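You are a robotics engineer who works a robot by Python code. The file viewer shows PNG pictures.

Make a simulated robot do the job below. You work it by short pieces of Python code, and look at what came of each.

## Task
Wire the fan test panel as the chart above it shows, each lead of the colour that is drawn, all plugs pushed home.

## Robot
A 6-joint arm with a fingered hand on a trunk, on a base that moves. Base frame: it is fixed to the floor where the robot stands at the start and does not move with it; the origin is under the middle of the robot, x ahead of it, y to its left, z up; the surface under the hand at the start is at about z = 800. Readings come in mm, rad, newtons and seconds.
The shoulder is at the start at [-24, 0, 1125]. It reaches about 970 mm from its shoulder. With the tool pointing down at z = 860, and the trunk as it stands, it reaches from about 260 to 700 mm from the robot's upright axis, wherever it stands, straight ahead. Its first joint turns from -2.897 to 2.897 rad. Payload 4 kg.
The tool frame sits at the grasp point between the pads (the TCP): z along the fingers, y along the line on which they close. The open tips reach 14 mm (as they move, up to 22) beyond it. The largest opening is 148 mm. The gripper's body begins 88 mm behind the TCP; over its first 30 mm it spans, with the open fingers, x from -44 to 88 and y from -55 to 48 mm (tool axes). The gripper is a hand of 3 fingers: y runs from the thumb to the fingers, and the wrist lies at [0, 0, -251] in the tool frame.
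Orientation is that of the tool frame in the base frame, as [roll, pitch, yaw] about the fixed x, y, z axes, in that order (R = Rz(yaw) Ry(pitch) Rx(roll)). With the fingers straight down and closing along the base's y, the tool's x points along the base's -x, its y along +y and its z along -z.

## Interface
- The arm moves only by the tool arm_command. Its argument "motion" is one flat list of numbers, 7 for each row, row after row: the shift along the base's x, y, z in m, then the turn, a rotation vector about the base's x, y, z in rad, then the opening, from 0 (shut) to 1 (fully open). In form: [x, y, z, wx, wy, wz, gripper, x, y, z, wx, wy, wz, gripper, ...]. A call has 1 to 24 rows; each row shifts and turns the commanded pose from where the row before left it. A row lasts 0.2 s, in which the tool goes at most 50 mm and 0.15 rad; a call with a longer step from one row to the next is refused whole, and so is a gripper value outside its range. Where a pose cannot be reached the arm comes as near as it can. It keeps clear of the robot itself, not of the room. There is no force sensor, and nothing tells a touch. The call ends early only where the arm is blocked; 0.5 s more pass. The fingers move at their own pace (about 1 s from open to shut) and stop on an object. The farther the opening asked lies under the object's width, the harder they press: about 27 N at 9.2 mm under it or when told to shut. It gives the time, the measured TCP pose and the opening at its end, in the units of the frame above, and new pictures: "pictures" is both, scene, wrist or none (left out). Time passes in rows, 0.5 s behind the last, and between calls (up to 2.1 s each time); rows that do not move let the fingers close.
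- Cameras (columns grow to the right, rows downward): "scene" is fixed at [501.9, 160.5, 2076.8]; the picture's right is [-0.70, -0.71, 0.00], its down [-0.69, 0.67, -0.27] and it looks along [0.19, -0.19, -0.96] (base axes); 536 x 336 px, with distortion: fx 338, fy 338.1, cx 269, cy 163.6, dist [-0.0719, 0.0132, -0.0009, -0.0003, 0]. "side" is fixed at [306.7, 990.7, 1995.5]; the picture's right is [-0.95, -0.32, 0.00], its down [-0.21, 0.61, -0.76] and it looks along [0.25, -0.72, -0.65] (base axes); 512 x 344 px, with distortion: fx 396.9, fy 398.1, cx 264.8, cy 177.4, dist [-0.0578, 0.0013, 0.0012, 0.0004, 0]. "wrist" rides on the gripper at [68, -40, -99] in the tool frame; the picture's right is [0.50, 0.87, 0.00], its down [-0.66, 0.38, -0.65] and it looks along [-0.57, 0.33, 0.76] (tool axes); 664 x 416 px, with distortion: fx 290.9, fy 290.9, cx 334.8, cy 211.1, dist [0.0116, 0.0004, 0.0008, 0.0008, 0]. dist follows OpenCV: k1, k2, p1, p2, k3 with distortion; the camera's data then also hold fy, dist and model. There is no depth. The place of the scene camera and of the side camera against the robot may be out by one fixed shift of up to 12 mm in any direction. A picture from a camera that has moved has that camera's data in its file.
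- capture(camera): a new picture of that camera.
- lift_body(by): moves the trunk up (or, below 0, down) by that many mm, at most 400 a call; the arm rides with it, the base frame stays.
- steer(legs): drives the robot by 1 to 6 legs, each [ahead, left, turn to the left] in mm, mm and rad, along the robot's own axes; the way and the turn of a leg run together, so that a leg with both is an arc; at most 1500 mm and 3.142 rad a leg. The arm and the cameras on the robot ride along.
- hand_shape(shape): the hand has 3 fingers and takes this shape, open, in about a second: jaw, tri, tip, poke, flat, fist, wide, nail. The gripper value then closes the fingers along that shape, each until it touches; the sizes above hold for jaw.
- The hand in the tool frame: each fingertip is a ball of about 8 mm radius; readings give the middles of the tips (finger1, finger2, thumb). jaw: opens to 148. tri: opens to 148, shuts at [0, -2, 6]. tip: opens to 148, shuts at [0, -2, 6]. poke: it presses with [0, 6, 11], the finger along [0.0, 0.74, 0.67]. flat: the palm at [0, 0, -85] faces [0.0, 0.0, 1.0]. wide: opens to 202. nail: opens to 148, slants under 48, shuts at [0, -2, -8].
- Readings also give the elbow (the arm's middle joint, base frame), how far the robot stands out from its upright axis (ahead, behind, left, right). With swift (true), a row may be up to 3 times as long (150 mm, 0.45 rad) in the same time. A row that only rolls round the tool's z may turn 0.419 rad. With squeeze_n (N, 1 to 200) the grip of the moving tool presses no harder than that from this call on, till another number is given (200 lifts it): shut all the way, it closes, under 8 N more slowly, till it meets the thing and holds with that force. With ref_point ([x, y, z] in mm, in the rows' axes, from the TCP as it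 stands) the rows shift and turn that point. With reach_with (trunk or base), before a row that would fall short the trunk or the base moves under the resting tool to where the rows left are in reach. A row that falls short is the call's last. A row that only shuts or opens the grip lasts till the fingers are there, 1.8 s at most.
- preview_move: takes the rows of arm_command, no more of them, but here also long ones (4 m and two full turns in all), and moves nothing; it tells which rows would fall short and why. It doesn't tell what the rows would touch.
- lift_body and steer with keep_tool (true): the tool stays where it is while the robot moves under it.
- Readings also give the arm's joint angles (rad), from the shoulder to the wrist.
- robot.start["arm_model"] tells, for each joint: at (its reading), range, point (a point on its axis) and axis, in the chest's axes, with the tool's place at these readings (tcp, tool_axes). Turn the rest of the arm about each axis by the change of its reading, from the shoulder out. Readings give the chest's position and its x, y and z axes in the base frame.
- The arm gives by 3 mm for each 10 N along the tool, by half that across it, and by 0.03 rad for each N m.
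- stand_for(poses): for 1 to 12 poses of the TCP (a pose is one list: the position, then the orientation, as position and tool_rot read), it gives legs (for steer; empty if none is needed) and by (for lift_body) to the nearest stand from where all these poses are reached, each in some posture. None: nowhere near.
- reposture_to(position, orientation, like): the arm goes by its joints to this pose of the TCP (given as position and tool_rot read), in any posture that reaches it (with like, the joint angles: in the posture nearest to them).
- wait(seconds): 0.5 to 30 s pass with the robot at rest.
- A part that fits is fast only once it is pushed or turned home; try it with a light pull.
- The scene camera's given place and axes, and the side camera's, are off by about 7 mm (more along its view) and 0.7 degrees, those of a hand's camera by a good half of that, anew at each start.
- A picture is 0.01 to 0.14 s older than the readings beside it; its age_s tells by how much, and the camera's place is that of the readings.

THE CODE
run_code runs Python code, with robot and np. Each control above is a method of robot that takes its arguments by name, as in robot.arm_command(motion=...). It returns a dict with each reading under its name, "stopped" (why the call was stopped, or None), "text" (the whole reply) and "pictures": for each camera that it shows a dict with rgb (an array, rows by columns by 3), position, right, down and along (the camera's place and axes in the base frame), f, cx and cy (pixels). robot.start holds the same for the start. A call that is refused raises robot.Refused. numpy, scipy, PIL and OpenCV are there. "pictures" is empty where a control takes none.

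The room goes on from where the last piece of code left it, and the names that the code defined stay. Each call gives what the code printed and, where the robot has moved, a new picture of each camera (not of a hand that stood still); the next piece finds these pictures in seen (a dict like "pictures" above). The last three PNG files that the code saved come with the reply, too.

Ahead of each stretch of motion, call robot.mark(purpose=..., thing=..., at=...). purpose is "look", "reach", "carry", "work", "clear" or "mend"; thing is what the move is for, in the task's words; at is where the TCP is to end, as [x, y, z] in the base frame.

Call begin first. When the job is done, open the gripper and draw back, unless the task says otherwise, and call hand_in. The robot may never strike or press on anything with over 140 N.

Request:
begin()

```text
The code runs in /workdir/runs/start0.
t: 0.0
position: [290.8, -188.2, 1287.3]
tool_rot: [-3.139, 0.001, -3.142]
grip_width: 147.8
shape: jaw
fingertips: [[71.4, 40.8, 5.6], [-71.0, 40.7, 6.0], [0.4, -81.7, 5.6]]
joint angles: [0.628, -0.157, 0.0, 1.62, 0.077, 1.571, -2.194]
elbow: [8.5, 11.7, 1501.6]
trunk travel left (down, up): [-275.0, 42.0]
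robot x, y, heading: [-1.5, -1.0, 0.002]
stands out: [373.0, 278.0, 332.0, 278.0]
chest position: [-53.9, -0.3, 1129.5]
chest axes: [[0.9912, 0.0, -0.1322], [0.0, 1.0, 0.0], [0.1322, 0.0, 0.9912]]
at 0 s; pictures: scene, wrist, side
```

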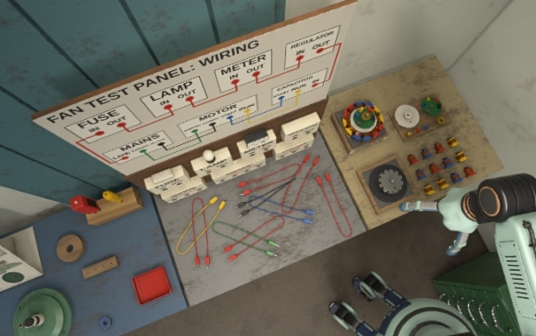

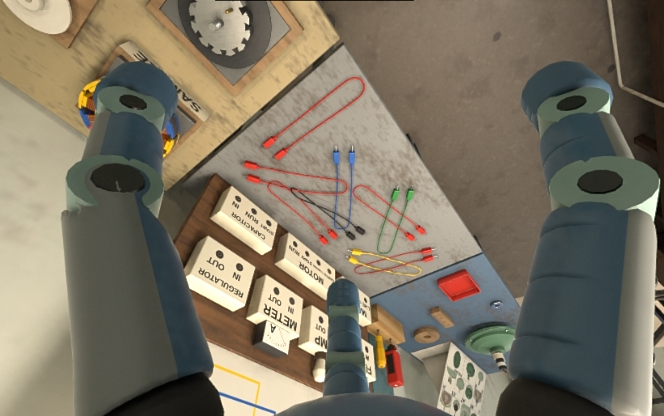

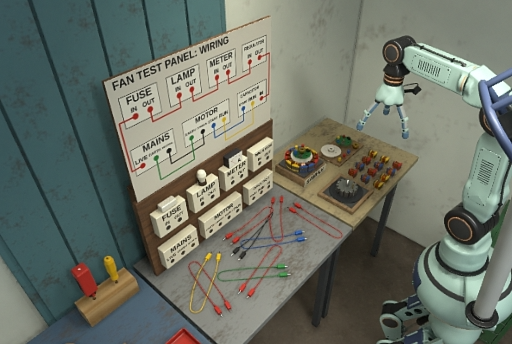

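```python
import cv2, numpy as np, json
from PIL import Image
print(robot.start.keys())
print(robot.start['text'] if 'text' in robot.start else '')
P=robot.start['pictures']
for k,v in P.items():
    print(k,{kk:(vv if kk!='rgb' else vv.shape) for kk,vv in v.items()})
def up(img,box,s,name):
    x0,y0,x1,y1=box
    im=Image.fromarray(img[y0:y1,x0:x1]).resize((int((x1-x0)*s),int((y1-y0)*s)),Image.LANCZOS)
    im.save(name)
up(P['side']['rgb'],(90,10,290,210),6,'a.png')
up(P['scene']['rgb'],(20,0,370,200),4,'b.png')
up(P['wrist']['rgb'],(160,50,480,416),3.5,'c.png')
print(robot.start['arm_model'])
```

```text
dict_keys(['stopped', 'text', 't', 'position', 'tool_rot', 'grip_width', 'shape', 'fingertips', 'joint angles', 'elbow', 'trunk travel left (down, up)', 'robot x, y, heading', 'stands out', 'chest position', 'chest axes', 'pictures', 'arm_model'])
t: 0.0
position: [290.8, -188.2, 1287.3]
tool_rot: [-3.139, 0.001, -3.142]
grip_width: 147.8
shape: jaw
fingertips: [[71.4, 40.8, 5.6], [-71.0, 40.7, 6.0], [0.4, -81.7, 5.6]]
joint angles: [0.628, -0.157, 0.0, 1.62, 0.077, 1.571, -2.194]
elbow: [8.5, 11.7, 1501.6]
trunk travel left (down, up): [-275.0, 42.0]
robot x, y, heading: [-1.5, -1.0, 0.002]
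stands out: [373.0, 278.0, 332.0, 278.0]
chest position: [-53.9, -0.3, 1129.5]
chest axes: [[0.9912, 0.0, -0.1322], [0.0, 1.0, 0.0], [0.1322, 0.0, 0.9912]]
scene {'position': array([ 501.9,  160.5, 2076.8]), 'right': array([-0.7011, -0.713 ,  0.    ]), 'down': array([-0.6864,  0.6749, -0.2708]), 'along': array([ 0.1931, -0.1898, -0.9626]), 'f': 338.0, 'cx': 269.0, 'cy': 163.6, 'fy': 338.1, 'dist': array([-0.0719,  0.0132, -0.0009, -0.0003,  0.    ]), 'model': 'radial', 'age_s': 0.107, 'rgb': (336, 536, 3)}
wrist {'position': array([ 221.5, -225.8, 1388. ]), 'right': array([-0.5001,  0.866 , -0.0009]), 'down': array([0.6555, 0.3791, 0.6532]), 'along': array([ 0.5659,  0.326 , -0.7572]), 'f': 290.9, 'cx': 334.8, 'cy': 211.1, 'fy': 290.9, 'dist': array([0.0116, 0.0004, 0.0008, 0.0008, 0.    ]), 'model': 'radial', 'age_s': 0.032, 'rgb': (416, 664, 3)}
side {'position': array([ 306.7,  990.7, 1995.5]), 'right': array([-0.9462, -0.3235,  0.    ]), 'down': array([-0.2086,  0.6103, -0.7642]), 'along': array([ 0.2472, -0.7231, -0.645 ]), 'f': 396.9, 'cx': 264.8, 'cy': 177.4, 'fy': 398.1, 'dist': array([-0.0578,  0.0013,  0.0012,  0.0004,  0.    ]), 'model': 'radial', 'age_s': 0.057, 'rgb': (344, 512, 3)}
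{'at': [0.62797, -0.15743, 0.0, 1.61949, 0.07662, 1.57149, -2.19388], 'range': [[-2.86234, 2.86234], [-1.46608, 2.05949], [0.0, 0.0], [0.03491, 2.56563], [-2.86234, 2.86234], [-2.00713, 2.00713], [-3.00197, 3.00197]], 'point': [[30.0, 0.0, -167.5], [30.0, 0.0, 0.0], [15.8, 10.3, 110.9], [12.9, 12.4, 375.7], [98.5, -49.7, 425.5], [287.5, -187.0, 451.1], [296.8, -187.1, 381.7]], 'axis': [[0.0, 0.0, -1.0], [0.5875, 0.8092, 0.0], [0.0, 0.0, 0.0], [0.5875, 0.8092, 0.0], [0.8044, -0.5841, 0.1086], [0.5791, 0.8117, 0.0762], [0.1321, -0.0012, -0.9912]], 'slides': [False, False, False, False, False, False, False], 'tcp': [320.7, -187.3, 202.6], 'tool_axes': [[-0.9912, 0.0006, -0.1321], [0.0008, 1.0, -0.0011], [0.1321, -0.0012, -0.9912]]}
at 0 s; pictures: a.png, b.png, c.png
```

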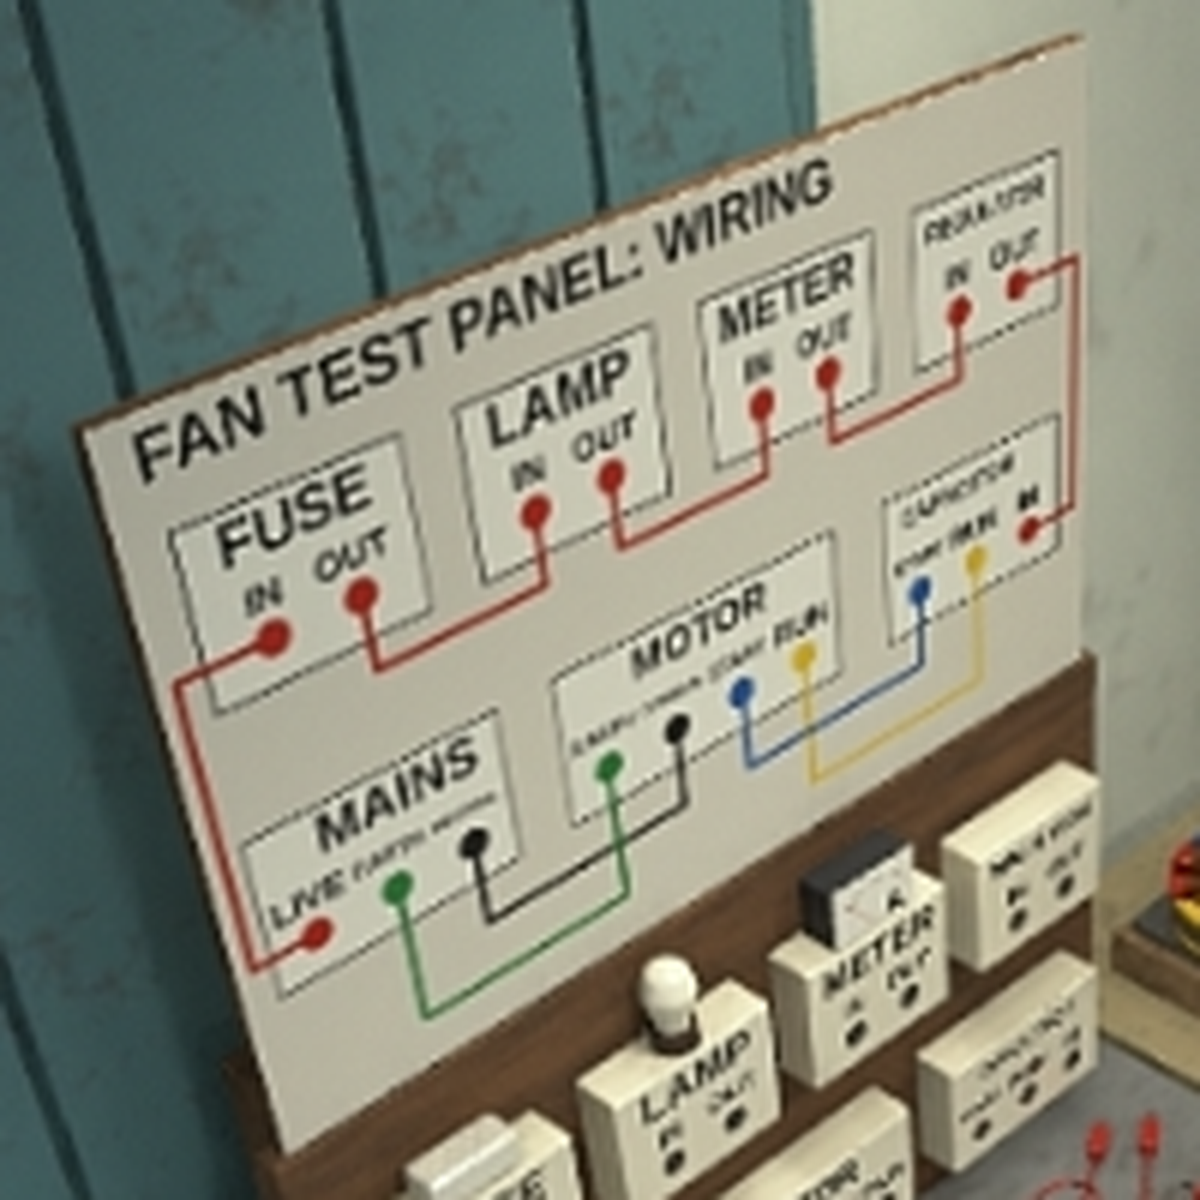

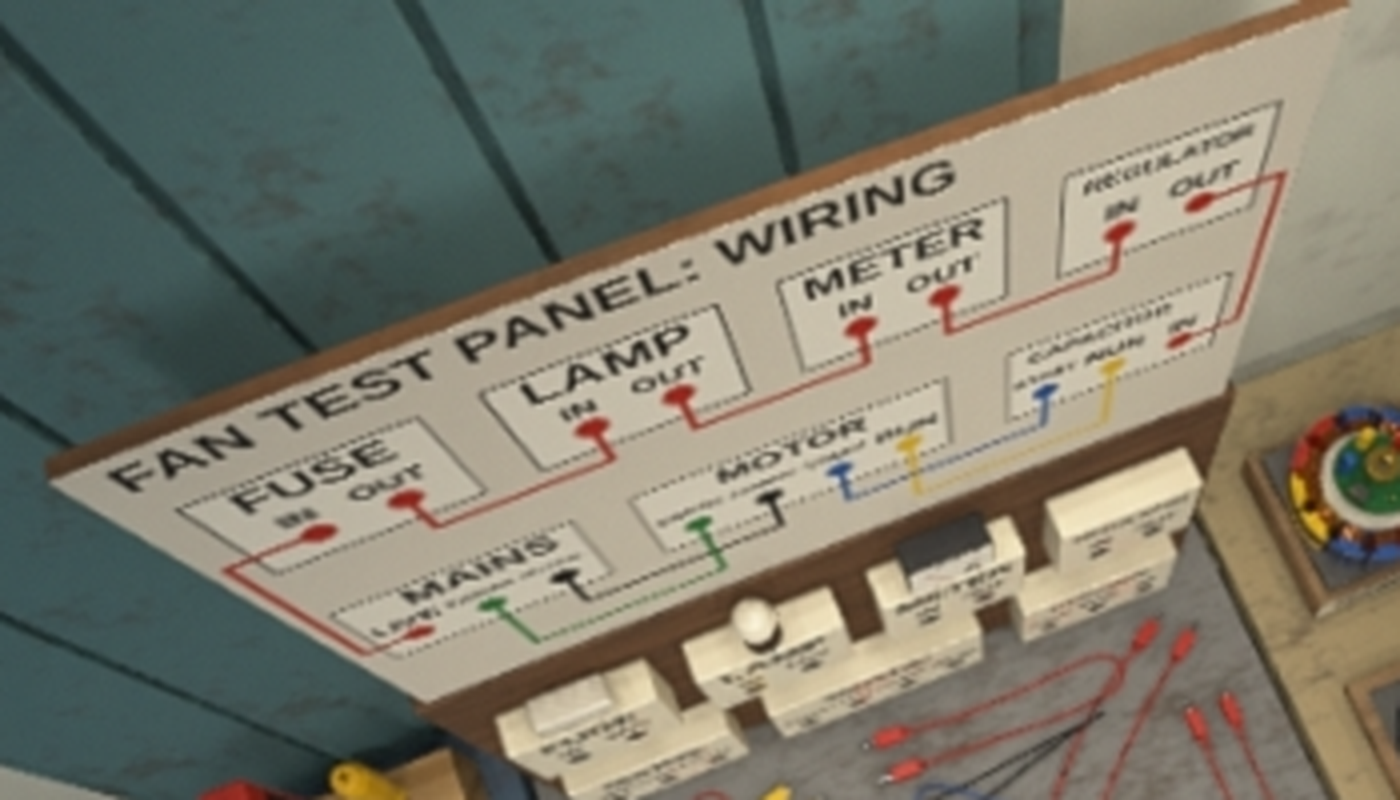

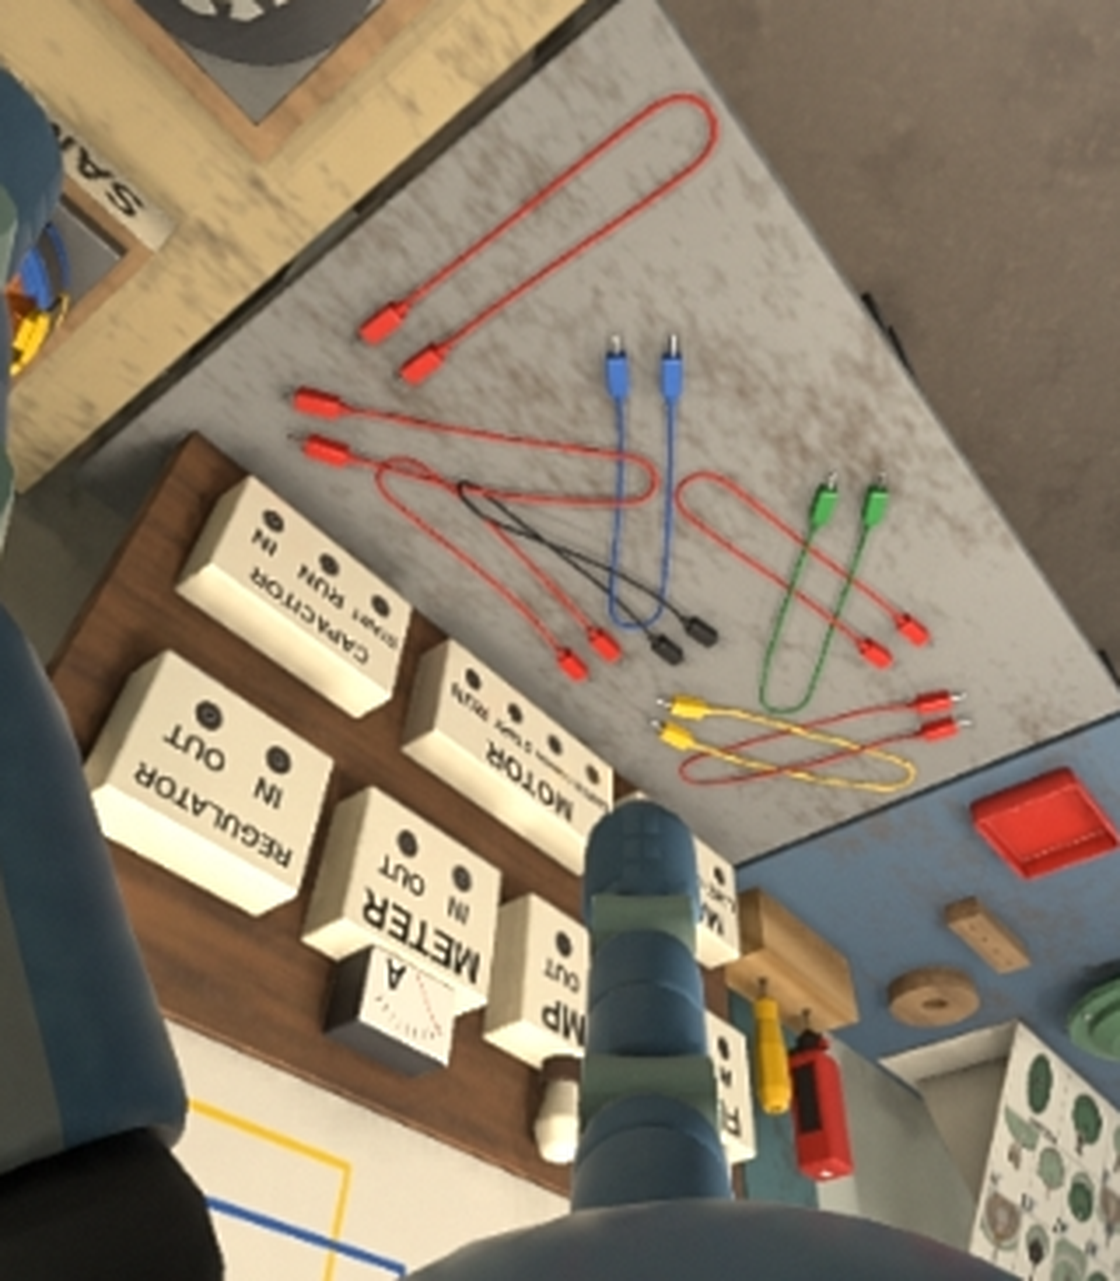

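```python
from scipy.spatial.transform import Rotation as Rot
from scipy.optimize import least_squares
import copy
def Kd(c):
    K=np.array([[c['f'],0,c['cx']],[0,c.get('fy',c['f']),c['cy']],[0,0,1.]])
    return K,np.array(c.get('dist',np.zeros(5)),float)
def Rc(c):
    R=np.array([c['right'],c['down'],c['along']],float)
    U,S,Vt=np.linalg.svd(R); return U@Vt
def ray(c,uv):
    K,d=Kd(c)
    p=cv2.undistortPoints(np.array([[uv]],float),K,d)[0,0]
    v=Rc(c).T@np.array([p[0],p[1],1.]); return np.array(c['position'],float),v/np.linalg.norm(v)
def proj(c,X):
    X=np.atleast_2d(np.array(X,float)); K,d=Kd(c)
    Xc=(X-np.array(c['position']))@Rc(c).T
    uv,_=cv2.projectPoints(Xc,np.zeros(3),np.zeros(3),K,d)
    return uv[:,0]
def onz(c,uv,z):
    o,v=ray(c,uv); return o+v*(z-o[2])/v[2]
def tri(obs):
    A=np.zeros((3,3));b=np.zeros(3)
    for c,uv in obs:
        o,v=ray(c,uv);M=np.eye(3)-np.outer(v,v);A+=M;b+=M@o
    X=np.linalg.solve(A,b)
    return X,[np.round(proj(c,X)[0]-uv,1) for c,uv in obs]
def zoom(img,box,s,name,grid=10):
    x0,y0,x1,y1=box
    im=cv2.resize(img[y0:y1,x0:x1],None,fx=s,fy=s,interpolation=cv2.INTER_CUBIC)
    im=np.ascontiguousarray(im)
    if grid:
        for x in range((x0//grid+1)*grid,x1,grid):
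            X=int((x-x0+.5)*s); cv2.line(im,(X,0),(X,8),(0,255,255),1); cv2.putText(im,str(x),(X-12,20),0,0.4,(0,255,255),1)
        for y in range((y0//grid+1)*grid,y1,grid):
            Y=int((y-y0+.5)*s); cv2.line(im,(0,Y),(8,Y),(0,255,255),1); cv2.putText(im,str(y),(10,Y+4),0,0.4,(0,255,255),1)
    Image.fromarray(im).save(name)
S0=copy.deepcopy(P)
zoom(P['side']['rgb'],(135,125,355,335),6,'a.png')
zoom(P['scene']['rgb'],(135,100,375,300),6,'b.png')
zoom(P['wrist']['rgb'],(175,60,455,360),4.5,'c.png')
```

```text
at 0 s; pictures: a.png, b.png, c.png
```

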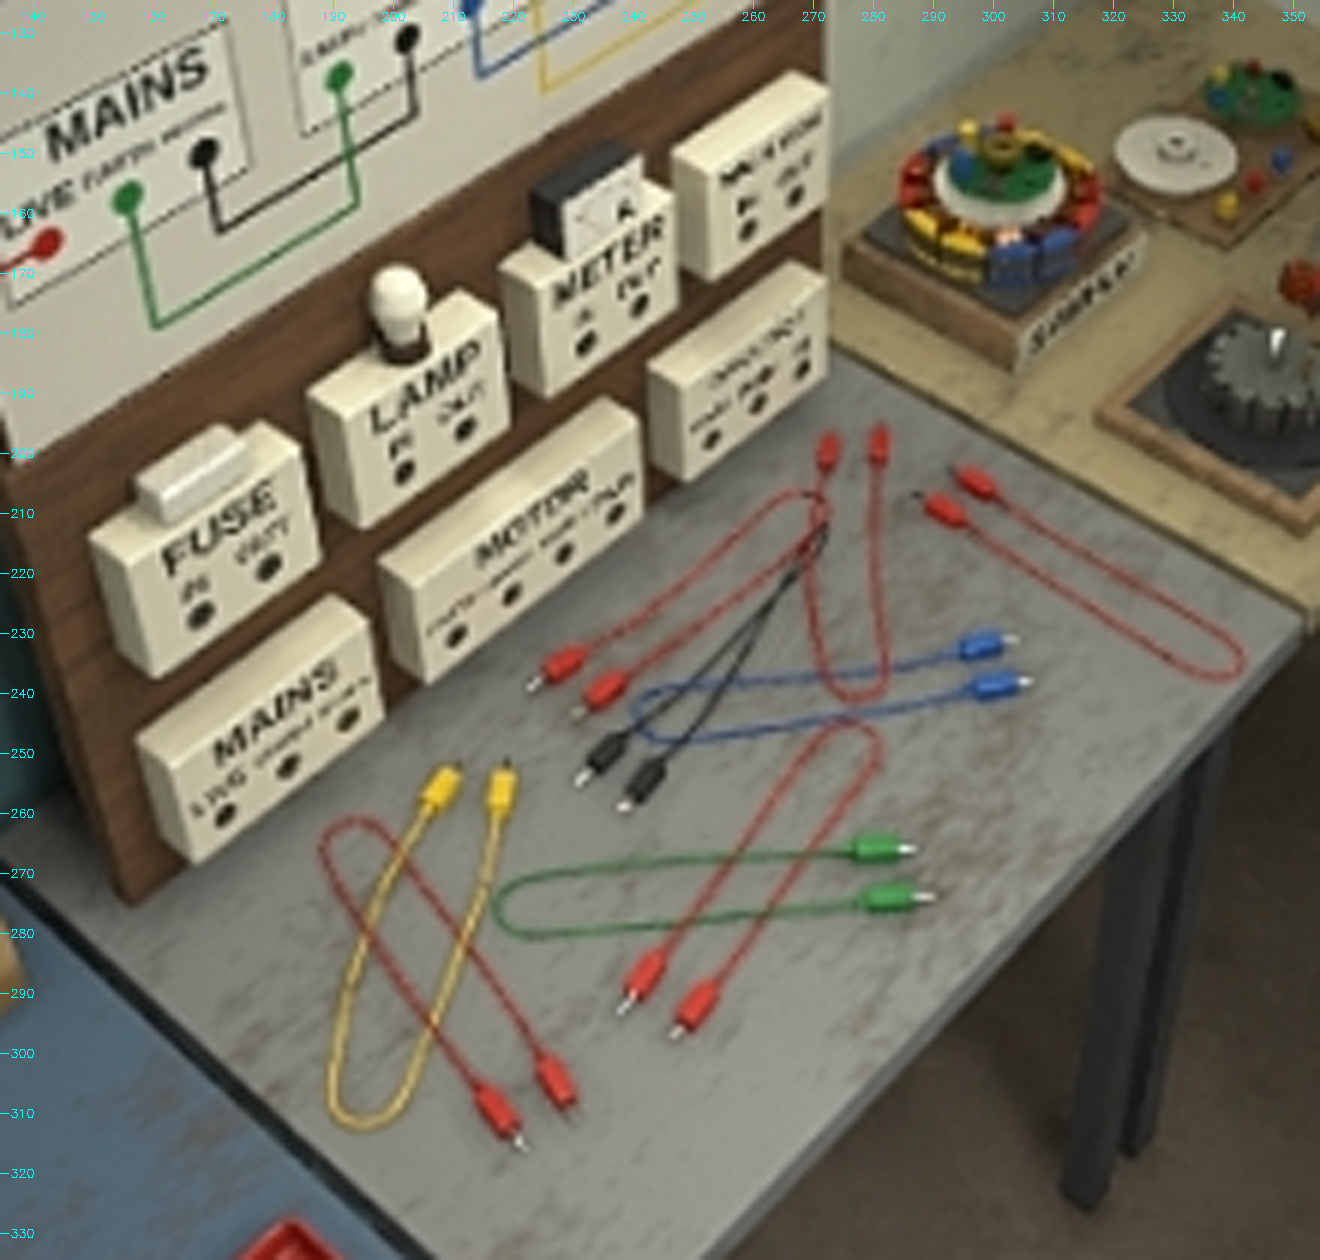

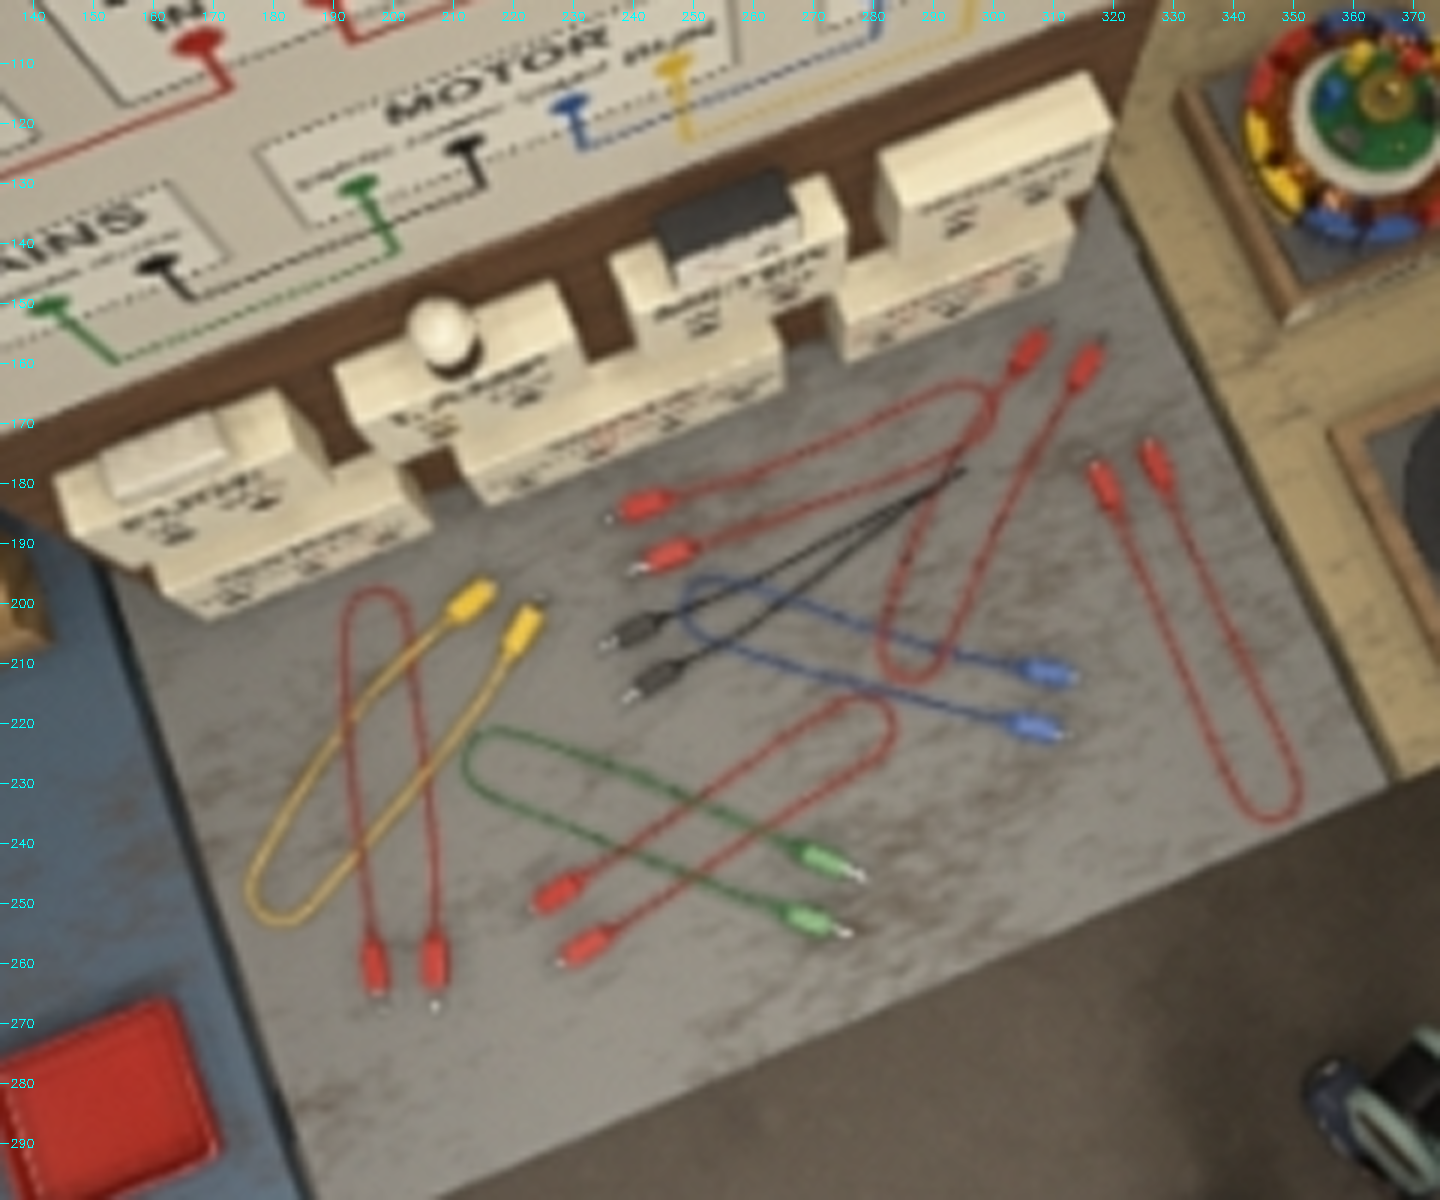

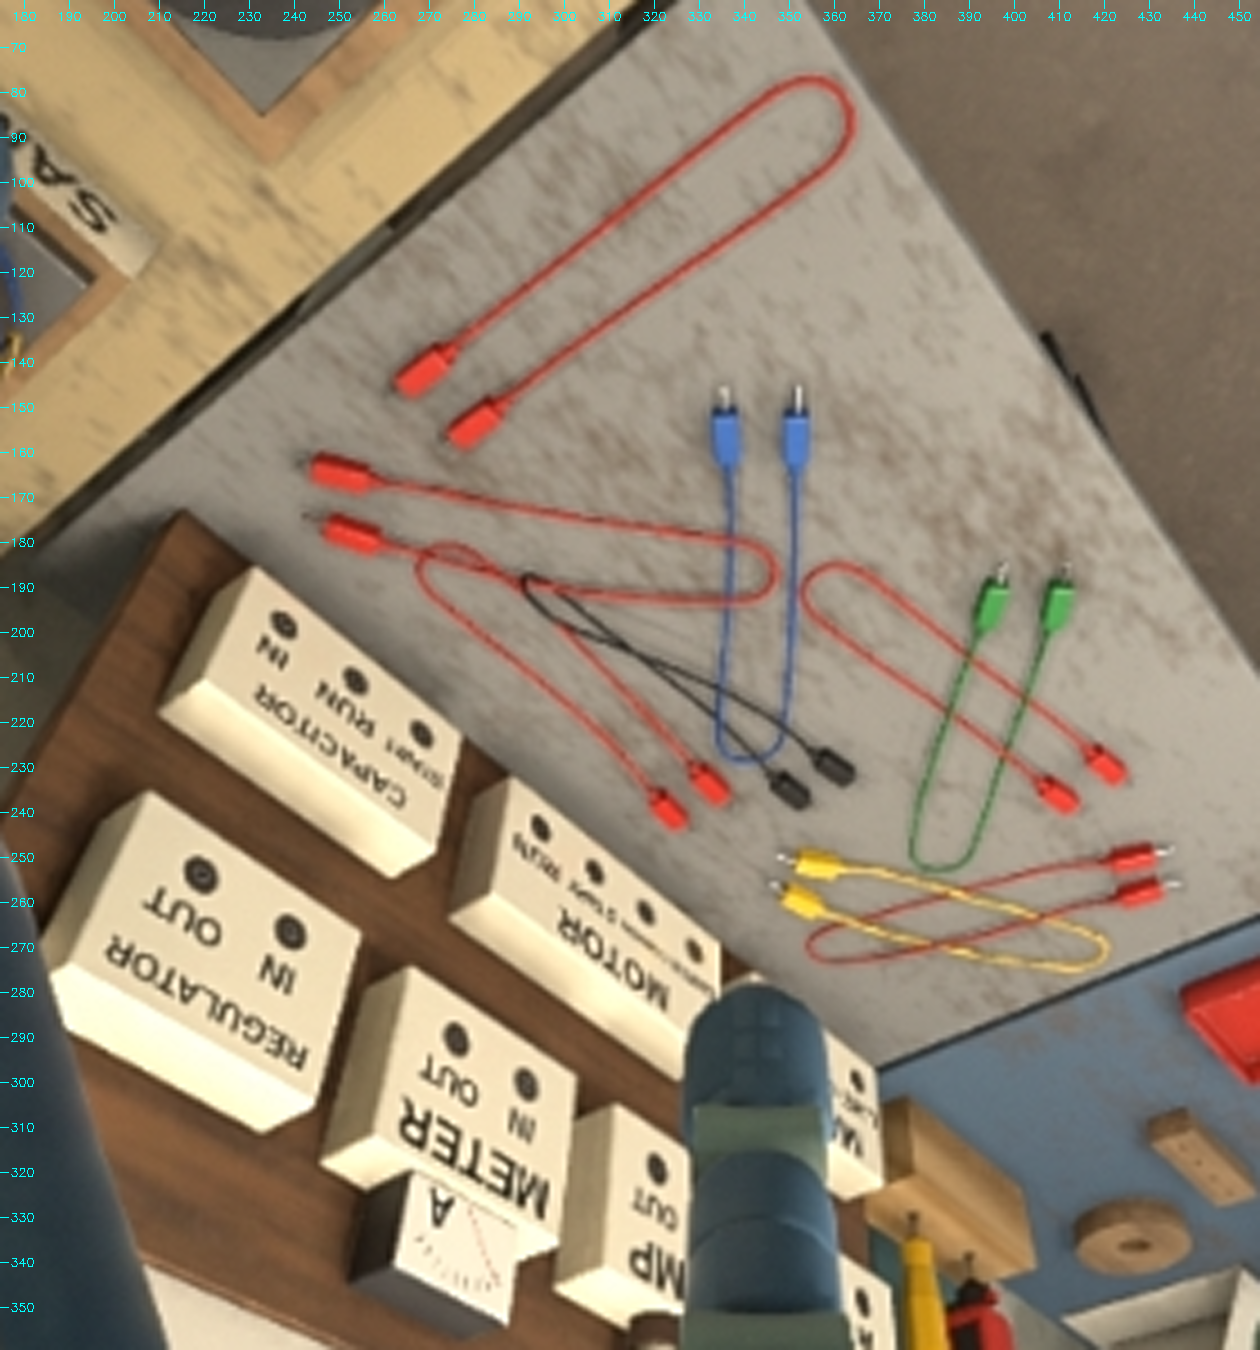

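```python
def zp(p,x0,y0,s): return np.array([x0+p[0]/s-.5,y0+p[1]/s-.5])
sd=dict(FI=(200,615),FO=(268,568),LI=(404,470),LO=(464,428),MI=(586,344),MO=(640,305),RI=(748,230),RO=(795,196),
 live=(225,815),earth=(288,767),neut=(348,718),mE=(456,636),mC=(511,595),mS=(564,553),mR=(615,513),cS=(711,439),cR=(758,403),cI=(802,369),
 R1a=(975,482),R1b=(945,511),R2a=(879,447),R2b=(829,453),R3a=(563,665),R3b=(604,692),Ka=(607,753),Kb=(645,783),Ba=(981,645),Bb=(995,686),R4a=(645,975),R4b=(697,1006),Ga=(875,849),Gb=(886,897),Ya=(440,789),Yb=(502,792),R5a=(497,1110),R5b=(555,1081))
wr=dict(cI=(284,625),cR=(355,681),cS=(421,735),mR=(541,828),mS=(595,872),mC=(646,912),mE=(694,950),live=(857,1081),RO=(200,875),RI=(290,932),MO=(456,1039),MI=(525,1084),LO=(657,1168),FI=(863,1302),
 R1a=(424,371),R1b=(474,424),R2a=(340,472),R2b=(352,534),R3a=(669,809),R3b=(709,784),Ka=(791,789),Kb=(835,766),Ba=(726,435),Bb=(796,435),R4a=(1058,795),R4b=(1106,764),Ga=(993,606),Gb=(1058,606),Ya=(800,901),Yb=(817,864),R5a=(1137,892),R5b=(1133,858))
sc=dict(R1a=(1157,465),R1b=(1105,487),R2a=(1085,367),R2b=(1028,352),R3a=(645,505),R3b=(670,556),Ka=(637,630),Kb=(658,679),Ba=(1048,672),Bb=(1035,726),R4a=(557,893),R4b=(587,946),Ga=(825,860),Gb=(810,920),Ya=(472,601),Yb=(524,630),R5a=(375,967),R5b=(435,963),
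 FI=(177,535),FO=(265,502),LI=(440,433),LO=(526,399),MI=(705,329),MO=(787,296),RI=(958,228),RO=(1037,196))
OBS0={}
for k in sd:
    o=[('side',zp(sd[k],135,125,6))]
    if k in wr:o.append(('wrist',zp(wr[k],175,60,4.5)))
    if k in sc:o.append(('scene',zp(sc[k],135,100,6)))
    OBS0[k]=o
    if len(o)>1:
        X,r=tri([(S0[c],uv) for c,uv in o]); print(k,np.round(X,1),r)
```

```text
FI [ 889.5  253.4 1028.4] [array([1.9, 1.5]), array([-2. ,  1.6]), array([-1.3,  0.3])]
FO [ 873.5  206.  1028.9] [array([1.7, 0.5]), array([-1.6, -1. ])]
LI [ 833.8  114.  1034. ] [array([1.4, 0.3]), array([-1.3, -0.8])]
LO [ 814.7   69.7 1028.1] [array([1.8, 1.6]), array([-2.4,  2.1]), array([-1.2,  0.1])]
MI [ 775.9  -25.6 1027.9] [array([1.6, 1.3]), array([-2.6,  2. ]), array([-1.3,  0.1])]
MO [ 757.8  -70.4 1028.1] [array([1.6, 1.4]), array([-3. ,  2.3]), array([-1.2,  0.2])]
RI [ 719.6 -164.9 1027.6] [array([1.3, 1.4]), array([-3.5,  2.4]), array([-1.1,  0.3])]
RO [ 702.2 -209.7 1027.3] [array([1.3, 1.4]), array([-3.8,  2.5]), array([-1.1,  0.3])]
live [895.4 269.1 868.8] [array([1.2, 1.7]), array([-1.4,  1.8])]
mE [825.4  95.9 867.8] [array([1.2, 1.8]), array([-1.9,  2.2])]
mC [807.3  51.7 867.5] [array([1.1, 1.7]), array([-1.9,  2.1])]
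mS [788.9   7.  868.3] [array([1.2, 1.7]), array([-2. ,  2.3])]
mR [770.6 -37.8 868.2] [array([1.2, 1.8]), array([-2.2,  2.5])]
cS [ 735.2 -126.2  868.2] [array([1.1, 1.7]), array([-2.3,  2.5])]
cR [ 716.4 -171.   868.2] [array([1.1, 1.7]), array([-2.6,  2.7])]
cI [ 698.7 -215.3  868. ] [array([1.1, 1.7]), array([-2.7,  2.8])]
R1a [ 561.7 -206.3  811.8] [array([2., 1.]), array([-3.9,  2.3]), array([-1.3,  0.6])]
R1b [ 575.4 -172.9  810.9] [array([1.8, 0.8]), array([-3.1,  1.9]), array([-1.2,  0.5])]
R2a [ 639.3 -222.5  807.4] [array([1.7, 1. ]), array([-3.6,  2. ]), array([-1.2,  0.6])]
R2b [ 672.1 -203.6  808.3] [array([1.5, 1. ]), array([-3.2,  1.9]), array([-1. ,  0.6])]
R3a [773.9  45.  808.2] [array([2. , 1.2]), array([-2.6,  1.6]), array([-1.2,  0.5])]
R3b [739.8  56.4 808. ] [array([2.1, 1. ]), array([-2.3,  1.3]), array([-1.4,  0.3])]
Ka [718.9 103.4 808. ] [array([2.1, 1.1]), array([-2.5,  1.6]), array([-1.2,  0.4])]
Kb [687.7 116.1 807.3] [array([2.2, 0.9]), array([-2.6,  1.4]), array([-1.4,  0.5])]
Ba [518.3 -60.9 810.9] [array([2. , 0.7]), array([-3.3,  2. ]), array([-1.1,  0.7])]
Bb [500.6 -30.6 810.5] [array([2. , 0.6]), array([-3.3,  1.9]), array([-1.2,  0.8])]
R4a [635.4 249.7 810.9] [array([2.4, 0.8]), array([-2.4,  1.3]), array([-1.4,  0.5])]
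R4b [599.8 258.3 809.8] [array([2.5, 0.7]), array([-2.5,  1.2]), array([-1.4,  0.5])]
Ga [535.1 120.1 812.8] [array([2.4, 0.5]), array([-2.9,  1.3]), array([-1.5,  0.7])]
Gb [517.2 151.5 812.8] [array([2.8, 0.5]), array([-2.8,  1.4]), array([-1.7,  0.4])]
Ya [806.  165.6 809.8] [array([2.2, 1.2]), array([-2.2,  1.4]), array([-1.4,  0.3])]
Yb [768.7 154.8 809.7] [array([2.1, 1.1]), array([-2.4,  1.4]), array([-1.3,  0.5])]
R5a [681.6 358.1 809.5] [array([2.5, 0.9]), array([-1.8,  1. ]), array([-1.4,  0.1])]
R5b [657.3 331.  810.3] [array([2.7, 0.9]), array([-2.3,  1.2]), array([-1.5,  0.3])]
at 0 s; pictures: none, as the robot has not moved
```

```python
def adj(c,p):
    c=dict(c); R=Rc(c)@Rot.from_rotvec(p[3:6]).as_matrix().T
    c['right'],c['down'],c['along']=R; c['position']=np.array(c['position'])+p[:3]; return c
keys=[k for k in OBS0 if len(OBS0[k])>1]
X0=np.array([tri([(S0[c],uv) for c,uv in OBS0[k]])[0] for k in keys])
cams=['scene','side','wrist']
def res(x):
    C={c:adj(S0[c],x[6*i:6*i+6]) for i,c in enumerate(cams)}
    X=x[18:].reshape(-1,3); r=[]
    for k,Xk in zip(keys,X):
        for c,uv in OBS0[k]: r+=list((proj(C[c],Xk)[0]-uv)/0.3)
    for i,(sp,sr) in enumerate([(8,.008),(8,.008),(2.5,.004)]):
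        r+=list(x[6*i:6*i+3]/sp)+list(x[6*i+3:6*i+6]/sr)
    zp_=[Xk[2] for k,Xk in zip(keys,X) if k[-1] in 'ab']; r+=list((zp_-np.mean(zp_))/1.0)
    return np.array(r)
sol=least_squares(res,np.r_[np.zeros(18),X0.ravel()])
print(np.round(sol.x[:18].reshape(3,6),4),np.sqrt(np.mean(sol.fun**2)))
C0={c:adj(S0[c],sol.x[6*i:6*i+6]) for i,c in enumerate(cams)}
PT={k:X for k,X in zip(keys,sol.x[18:].reshape(-1,3))}
socks=['FI','FO','LI','LO','MI','MO','RI','RO','live','mE','mC','mS','mR','cS','cR','cI']
A=np.array([PT[k] for k in socks]); m=A.mean(0); u,s,vt=np.linalg.svd(A[:,:2]-m[:2]); t=vt[0]*np.sign(vt[0][1])
yawP=np.arctan2(-t[0],t[1]); print('yaw',np.degrees(yawP),m)
RP=Rot.from_euler('z',yawP).as_matrix(); OP=np.array([(PT['LI'][0]+PT['MO'][0])/2,(PT['LI'][1]+PT['MO'][1])/2,0])
toP=lambda X:(np.array(X)-OP)@RP
frP=lambda X:np.array(X)@RP.T+OP
for k in keys: print(k,np.round(PT[k],1),np.round(toP(PT[k]),1))
zt=np.mean([PT[k][2] for k in keys if k[-1] in 'ab'])-8
print('zt',zt)
for p in [(1393,785),(440,1197),(1100,185),(95,560),(305,1197)]:
    print(p,np.round(toP(onz(C0['scene'],zp(p,135,100,6),zt))))
print('robot',toP([0,0,0]))
for p in [(338,303),(360,277),(352,330),(378,290),(420,300),(400,305)]:
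    print(p,np.round(onz(C0['scene'],p,50)),np.round(onz(C0['scene'],p,400)))
zoom(P['scene']['rgb'],(300,150,536,336),5,'a.png')
zoom(P['side']['rgb'],(340,20,512,344),4,'b.png')
```

```text
[[-3.9450e+00  2.9290e-01 -3.9090e-01  7.3000e-03 -3.4000e-03 -5.0000e-03]
 [-2.2648e+00  1.5873e+00 -1.3130e+00  2.4000e-03  5.2000e-03 -2.1000e-03]
 [ 6.0650e-01 -1.8370e-01  1.6650e-01 -2.5000e-03 -4.8000e-03  7.0000e-04]] 0.41631811864160995
yaw -22.318914716077074 [783.60499369   5.19629992 947.166293  ]
FI [ 887.3  256.3 1027.3] [8.0000e-01 2.4960e+02 1.0273e+03]
FO [ 869.3  210.8 1025.2] [   1.5  200.6 1025.2]
LI [ 829.3  118.8 1029.9] [-6.0000e-01  1.0030e+02  1.0299e+03]
LO [ 811.9   72.7 1026.7] [8.0000e-01 5.1100e+01 1.0267e+03]
MI [ 772.5  -22.6 1026.9] [ 6.0000e-01 -5.2000e+01  1.0269e+03]
MO [ 754.2  -67.3 1026.9] [ 6.0000e-01 -1.0030e+02  1.0269e+03]
RI [ 715.5 -161.4 1026.8] [ 6.0000e-01 -2.0210e+02  1.0268e+03]
RO [ 697.9 -206.  1026.6] [   1.2 -250.  1026.6]
live [891.3 269.7 867.4] [-5.000e-01  2.634e+02  8.674e+02]
mE [820.9  96.6 866.6] [1.000e-01 7.670e+01 8.666e+02]
mC [802.7  52.4 866.5] [1.000e-01 2.890e+01 8.665e+02]
mS [784.3   7.8 867.3] [-1.000e-01 -1.940e+01  8.673e+02]
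mR [765.8 -36.7 867.3] [-3.000e-01 -6.770e+01  8.673e+02]
cS [ 730.3 -124.9  867.7] [ 4.000e-01 -1.627e+02  8.677e+02]
cR [ 711.2 -169.5  867.8] [-3.000e-01 -2.112e+02  8.678e+02]
cI [ 693.4 -213.6  867.7] [-1.000e-01 -2.587e+02  8.677e+02]
R1a [ 559.1 -202.5  807.6] [-128.6 -299.5  807.6]
R1b [ 573.2 -169.4  807.4] [-128.  -263.5  807.4]
R2a [ 635.7 -218.3  806.5] [ -51.7 -285.   806.5]
R2b [ 668.9 -199.7  806.9] [ -28.  -255.2  806.9]
R3a [771.4  48.8 806.7] [-27.5  13.6 806.7]
R3b [737.6  60.1 806.6] [-63.1  11.2 806.6]
Ka [716.7 107.3 806.3] [-100.3   47.   806.3]
Kb [685.5 120.2 806. ] [-134.1   47.   806. ]
Ba [516.1 -56.9 806.9] [-223.6 -181.2  806.9]
Bb [498.4 -26.4 806.7] [-251.6 -159.6  806.7]
R4a [634.2 254.3 807.4] [-232.5  151.6  807.4]
R4b [598.4 263.  806.7] [-268.9  146.1  806.7]
Ga [533.8 124.9 808. ] [-276.3   -6.2  808. ]
Gb [515.9 156.4 807.8] [-304.8   16.1  807.8]
Ya [804.5 169.3 807.3] [-42.7 137.6 807.3]
Yb [767.  158.7 807.2] [-73.3 113.6 807.2]
R5a [680.6 362.6 806.8] [-230.7  269.4  806.8]
R5b [656.2 335.7 807.2] [-243.   235.3  807.2]
zt 799.0088081134969
(1393, 785) [-371. -352.  799.]
(440, 1197) [-372.  281.  799.]
(1100, 185) [  62. -349.  799.]
(95, 560) [ 77. 356. 799.]
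(305, 1197) [-341.  356.  799.]
robot [-722.62738749 -324.49153534    0.        ]
(338, 303) [53. 75. 50.] [130.  89. 400.]
(360, 277) [  59. -119.   50.] [134. -71. 400.]
(352, 330) [-101.  125.   50.] [  2. 131. 400.]
(378, 290) [ -64. -138.   50.] [ 33. -87. 400.]
(420, 300) [-275. -266.   50.] [-141. -193.  400.]
(400, 305) [-208. -165.   50.] [ -86. -109.  400.]
at 0 s; pictures: a.png, b.png
```

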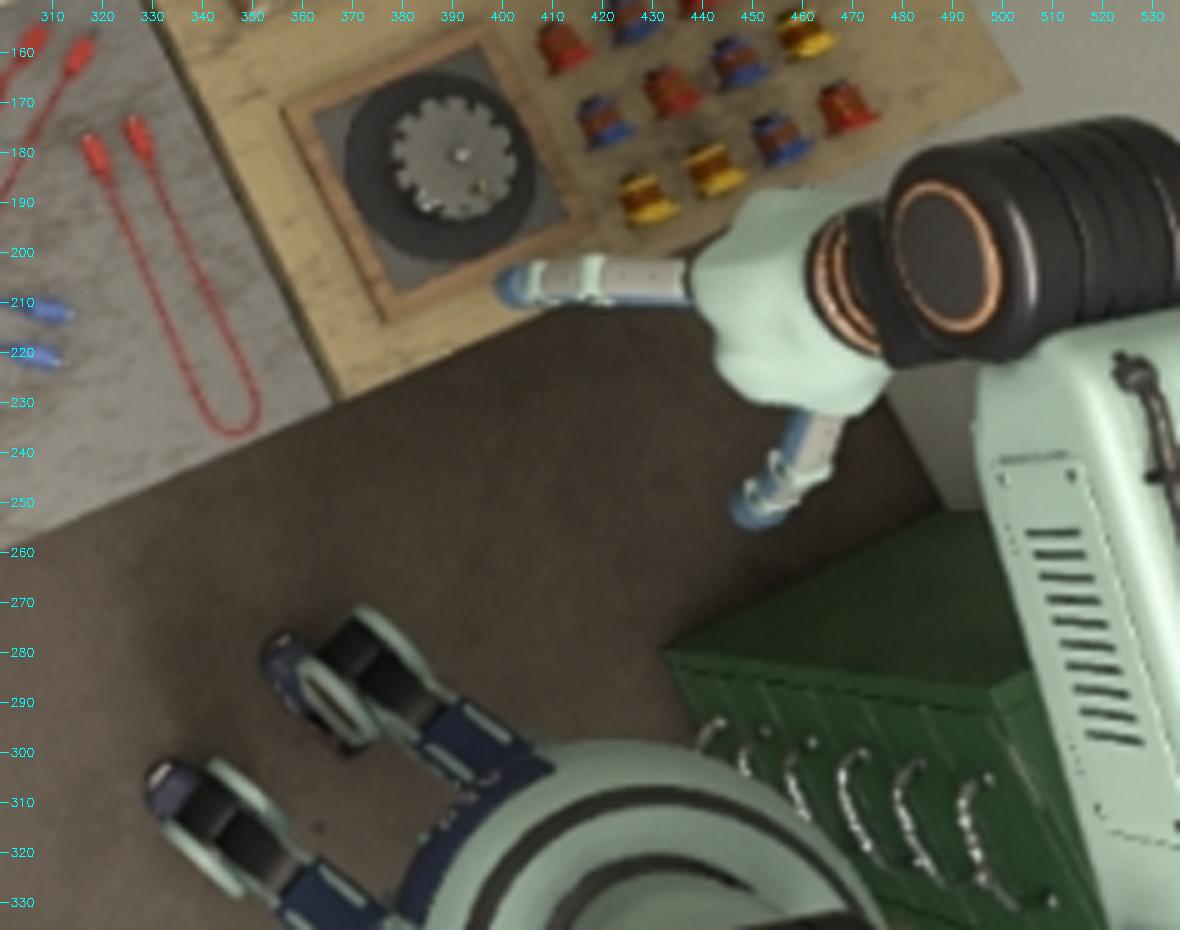

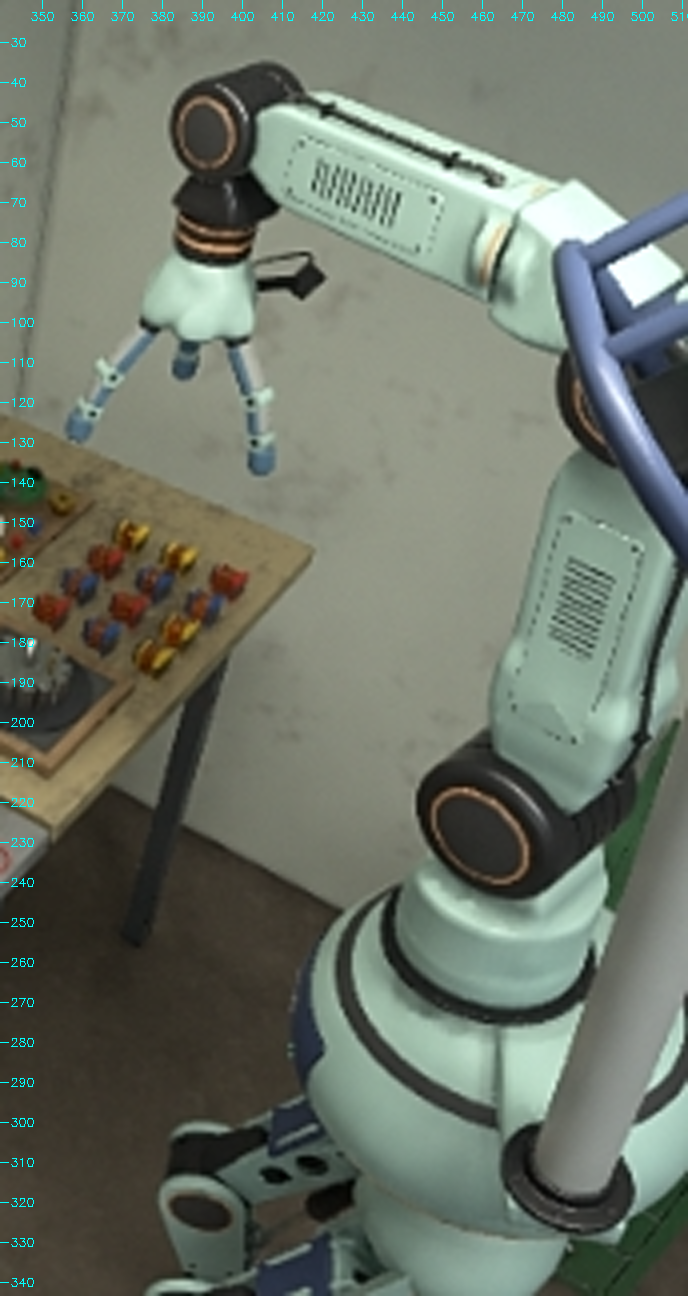

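```python
AM=robot.start['arm_model']
Q0=np.array(AM['at']); QL=np.array(AM['range']); JP=np.array(AM['point']); JA=np.array(AM['axis'])
JJ=[0,1,3,4,5,6]
for j in JJ: JA[j]/=np.linalg.norm(JA[j])
def orth(M):
    U,S,Vt=np.linalg.svd(M); return U@Vt
T0=np.eye(4); T0[:3,:3]=orth(np.array(AM['tool_axes']).T); T0[:3,3]=AM['tcp']
def chestT(r):
    T=np.eye(4); T[:3,:3]=orth(np.array(r['chest axes']).T); T[:3,3]=r['chest position']; return T
def toolT(r):
    T=np.eye(4); T[:3,:3]=Rot.from_euler('xyz',r['tool_rot']).as_matrix(); T[:3,3]=r['position']; return T
def rod(a,t):
    K=np.array([[0,-a[2],a[1]],[a[2],0,-a[0]],[-a[1],a[0],0]]); return np.eye(3)+np.sin(t)*K+(1-np.cos(t))*K@K
def fk(q,Tc,full=False):
    T=Tc.copy(); ax=[];pt=[]
    for j in JJ:
        ax.append(T[:3,:3]@JA[j]); pt.append(T[:3,:3]@JP[j]+T[:3,3])
        R=rod(JA[j],q[j]-Q0[j]); M=np.eye(4); M[:3,:3]=R; M[:3,3]=JP[j]-R@JP[j]; T=T@M
    T=T@T0
    return (T,np.array(ax),np.array(pt)) if full else T
def ik(T,q,Tc,it=60,lim=False,lam=1e-3):
    q=np.array(q,float)
    for i in range(it):
        F,ax,pt=fk(q,Tc,True)
        e=np.r_[(T[:3,3]-F[:3,3])/300,Rot.from_matrix(T[:3,:3]@F[:3,:3].T).as_rotvec()]
        if np.linalg.norm(e)<1e-5:break
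        J=np.vstack([np.cross(ax,F[:3,3]-pt).T/300,ax.T])
        d=J.T@np.linalg.solve(J@J.T+lam**2*np.eye(6),e); m=np.abs(d).max()
        if m>.3:d*=.3/m
        q[JJ]+=d
        if lim:q=np.clip(q,QL[:,0],QL[:,1])
    return q,np.linalg.norm(e)
print(np.round(fk(Q0,chestT(robot.start)),3),np.round(toolT(robot.start),3))
def Rz(a): return Rot.from_euler('z',a,degrees=True).as_matrix()
def Ry(a): return Rot.from_euler('y',a,degrees=True).as_matrix()
def Rx(a): return Rot.from_euler('x',a,degrees=True).as_matrix()
# grip frame G: x right of heading, y to the back (cable side), z along fingers ; type 1: G=tool ; type 2: finger1 in front
GT={1:np.eye(3),2:Rz(-120),3:Rz(120)}
R_down=np.array([[0,-1,0],[-1,0,0],[0,0,-1.]]).T
def Rgrip(psi,th,roll=0,typ=1):  # in panel frame
    return Rz(psi)@Rx(roll)@Ry(-th)@R_down@GT[typ]
print(np.round(Rgrip(0,50),2), np.round(Rgrip(0,0,0,2)@np.array([71,41,0]),1))
def poseP(pinchP,psi,th,roll=0,typ=1,off=(0,9.5,6)):
    Rg=Rgrip(psi,th,roll,1); T=np.eye(4); T[:3,:3]=RP@Rg@GT[typ]; T[:3,3]=frP(np.array(pinchP)-Rg@np.array(off)); return T
# headings from scene picture
hd=dict(R1a=((1168,492),(1148,440)),R1b=((1115,513),(1094,460)),R2a=((1070,392),(1104,340)),R2b=((1012,373),(1048,325)),R3a=((675,497),(608,517)),R3b=((700,546),(632,571)),Ka=((665,617),(604,644)),Kb=((685,664),(627,696)),Ba=((1015,666),(1078,678)),Bb=((1003,720),(1066,735)),R4a=((583,880),(531,910)),R4b=((613,932),(560,963)),Ga=((797,850),(862,876)),Gb=((780,910),(848,932)),Ya=((448,620),(498,580)),Yb=((510,655),(545,598)),R5a=((371,937),(380,1003)),R5b=((436,933),(435,1005)))
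HD={}
for k,(a,b) in hd.items():
    d=toP(onz(C0['scene'],zp(b,135,100,6),807))-toP(onz(C0['scene'],zp(a,135,100,6),807)); HD[k]=np.degrees(np.arctan2(d[1],d[0]))
print({k:round(v) for k,v in HD.items()})
```

```text
[[-1.000000e+00  1.000000e-03 -0.000000e+00  2.907690e+02]
 [ 1.000000e-03  1.000000e+00 -1.000000e-03 -1.876000e+02]
 [ 0.000000e+00 -1.000000e-03 -1.000000e+00  1.287924e+03]
 [ 0.000000e+00  0.000000e+00  0.000000e+00  1.000000e+00]] [[-1.0000e+00  0.0000e+00  1.0000e-03  2.9080e+02]
 [ 0.0000e+00  1.0000e+00 -3.0000e-03 -1.8820e+02]
 [-1.0000e-03 -3.0000e-03 -1.0000e+00  1.2873e+03]
 [ 0.0000e+00  0.0000e+00  0.0000e+00  1.0000e+00]]
[[ 0.   -0.64  0.77]
 [-1.    0.    0.  ]
 [ 0.   -0.77 -0.64]] [82. -0.  0.]
{'R1a': -4, 'R1b': -3, 'R2a': -56, 'R2b': -59, 'R3a': 85, 'R3b': 88, 'Ka': 92, 'Kb': 97, 'Ba': -124, 'Bb': -126, 'R4a': 97, 'R4b': 98, 'Ga': -134, 'Gb': -130, 'Ya': -73, 'Yb': -52, 'R5a': 168, 'R5b': 159}
at 0 s; pictures: none, as the robot has not moved
```

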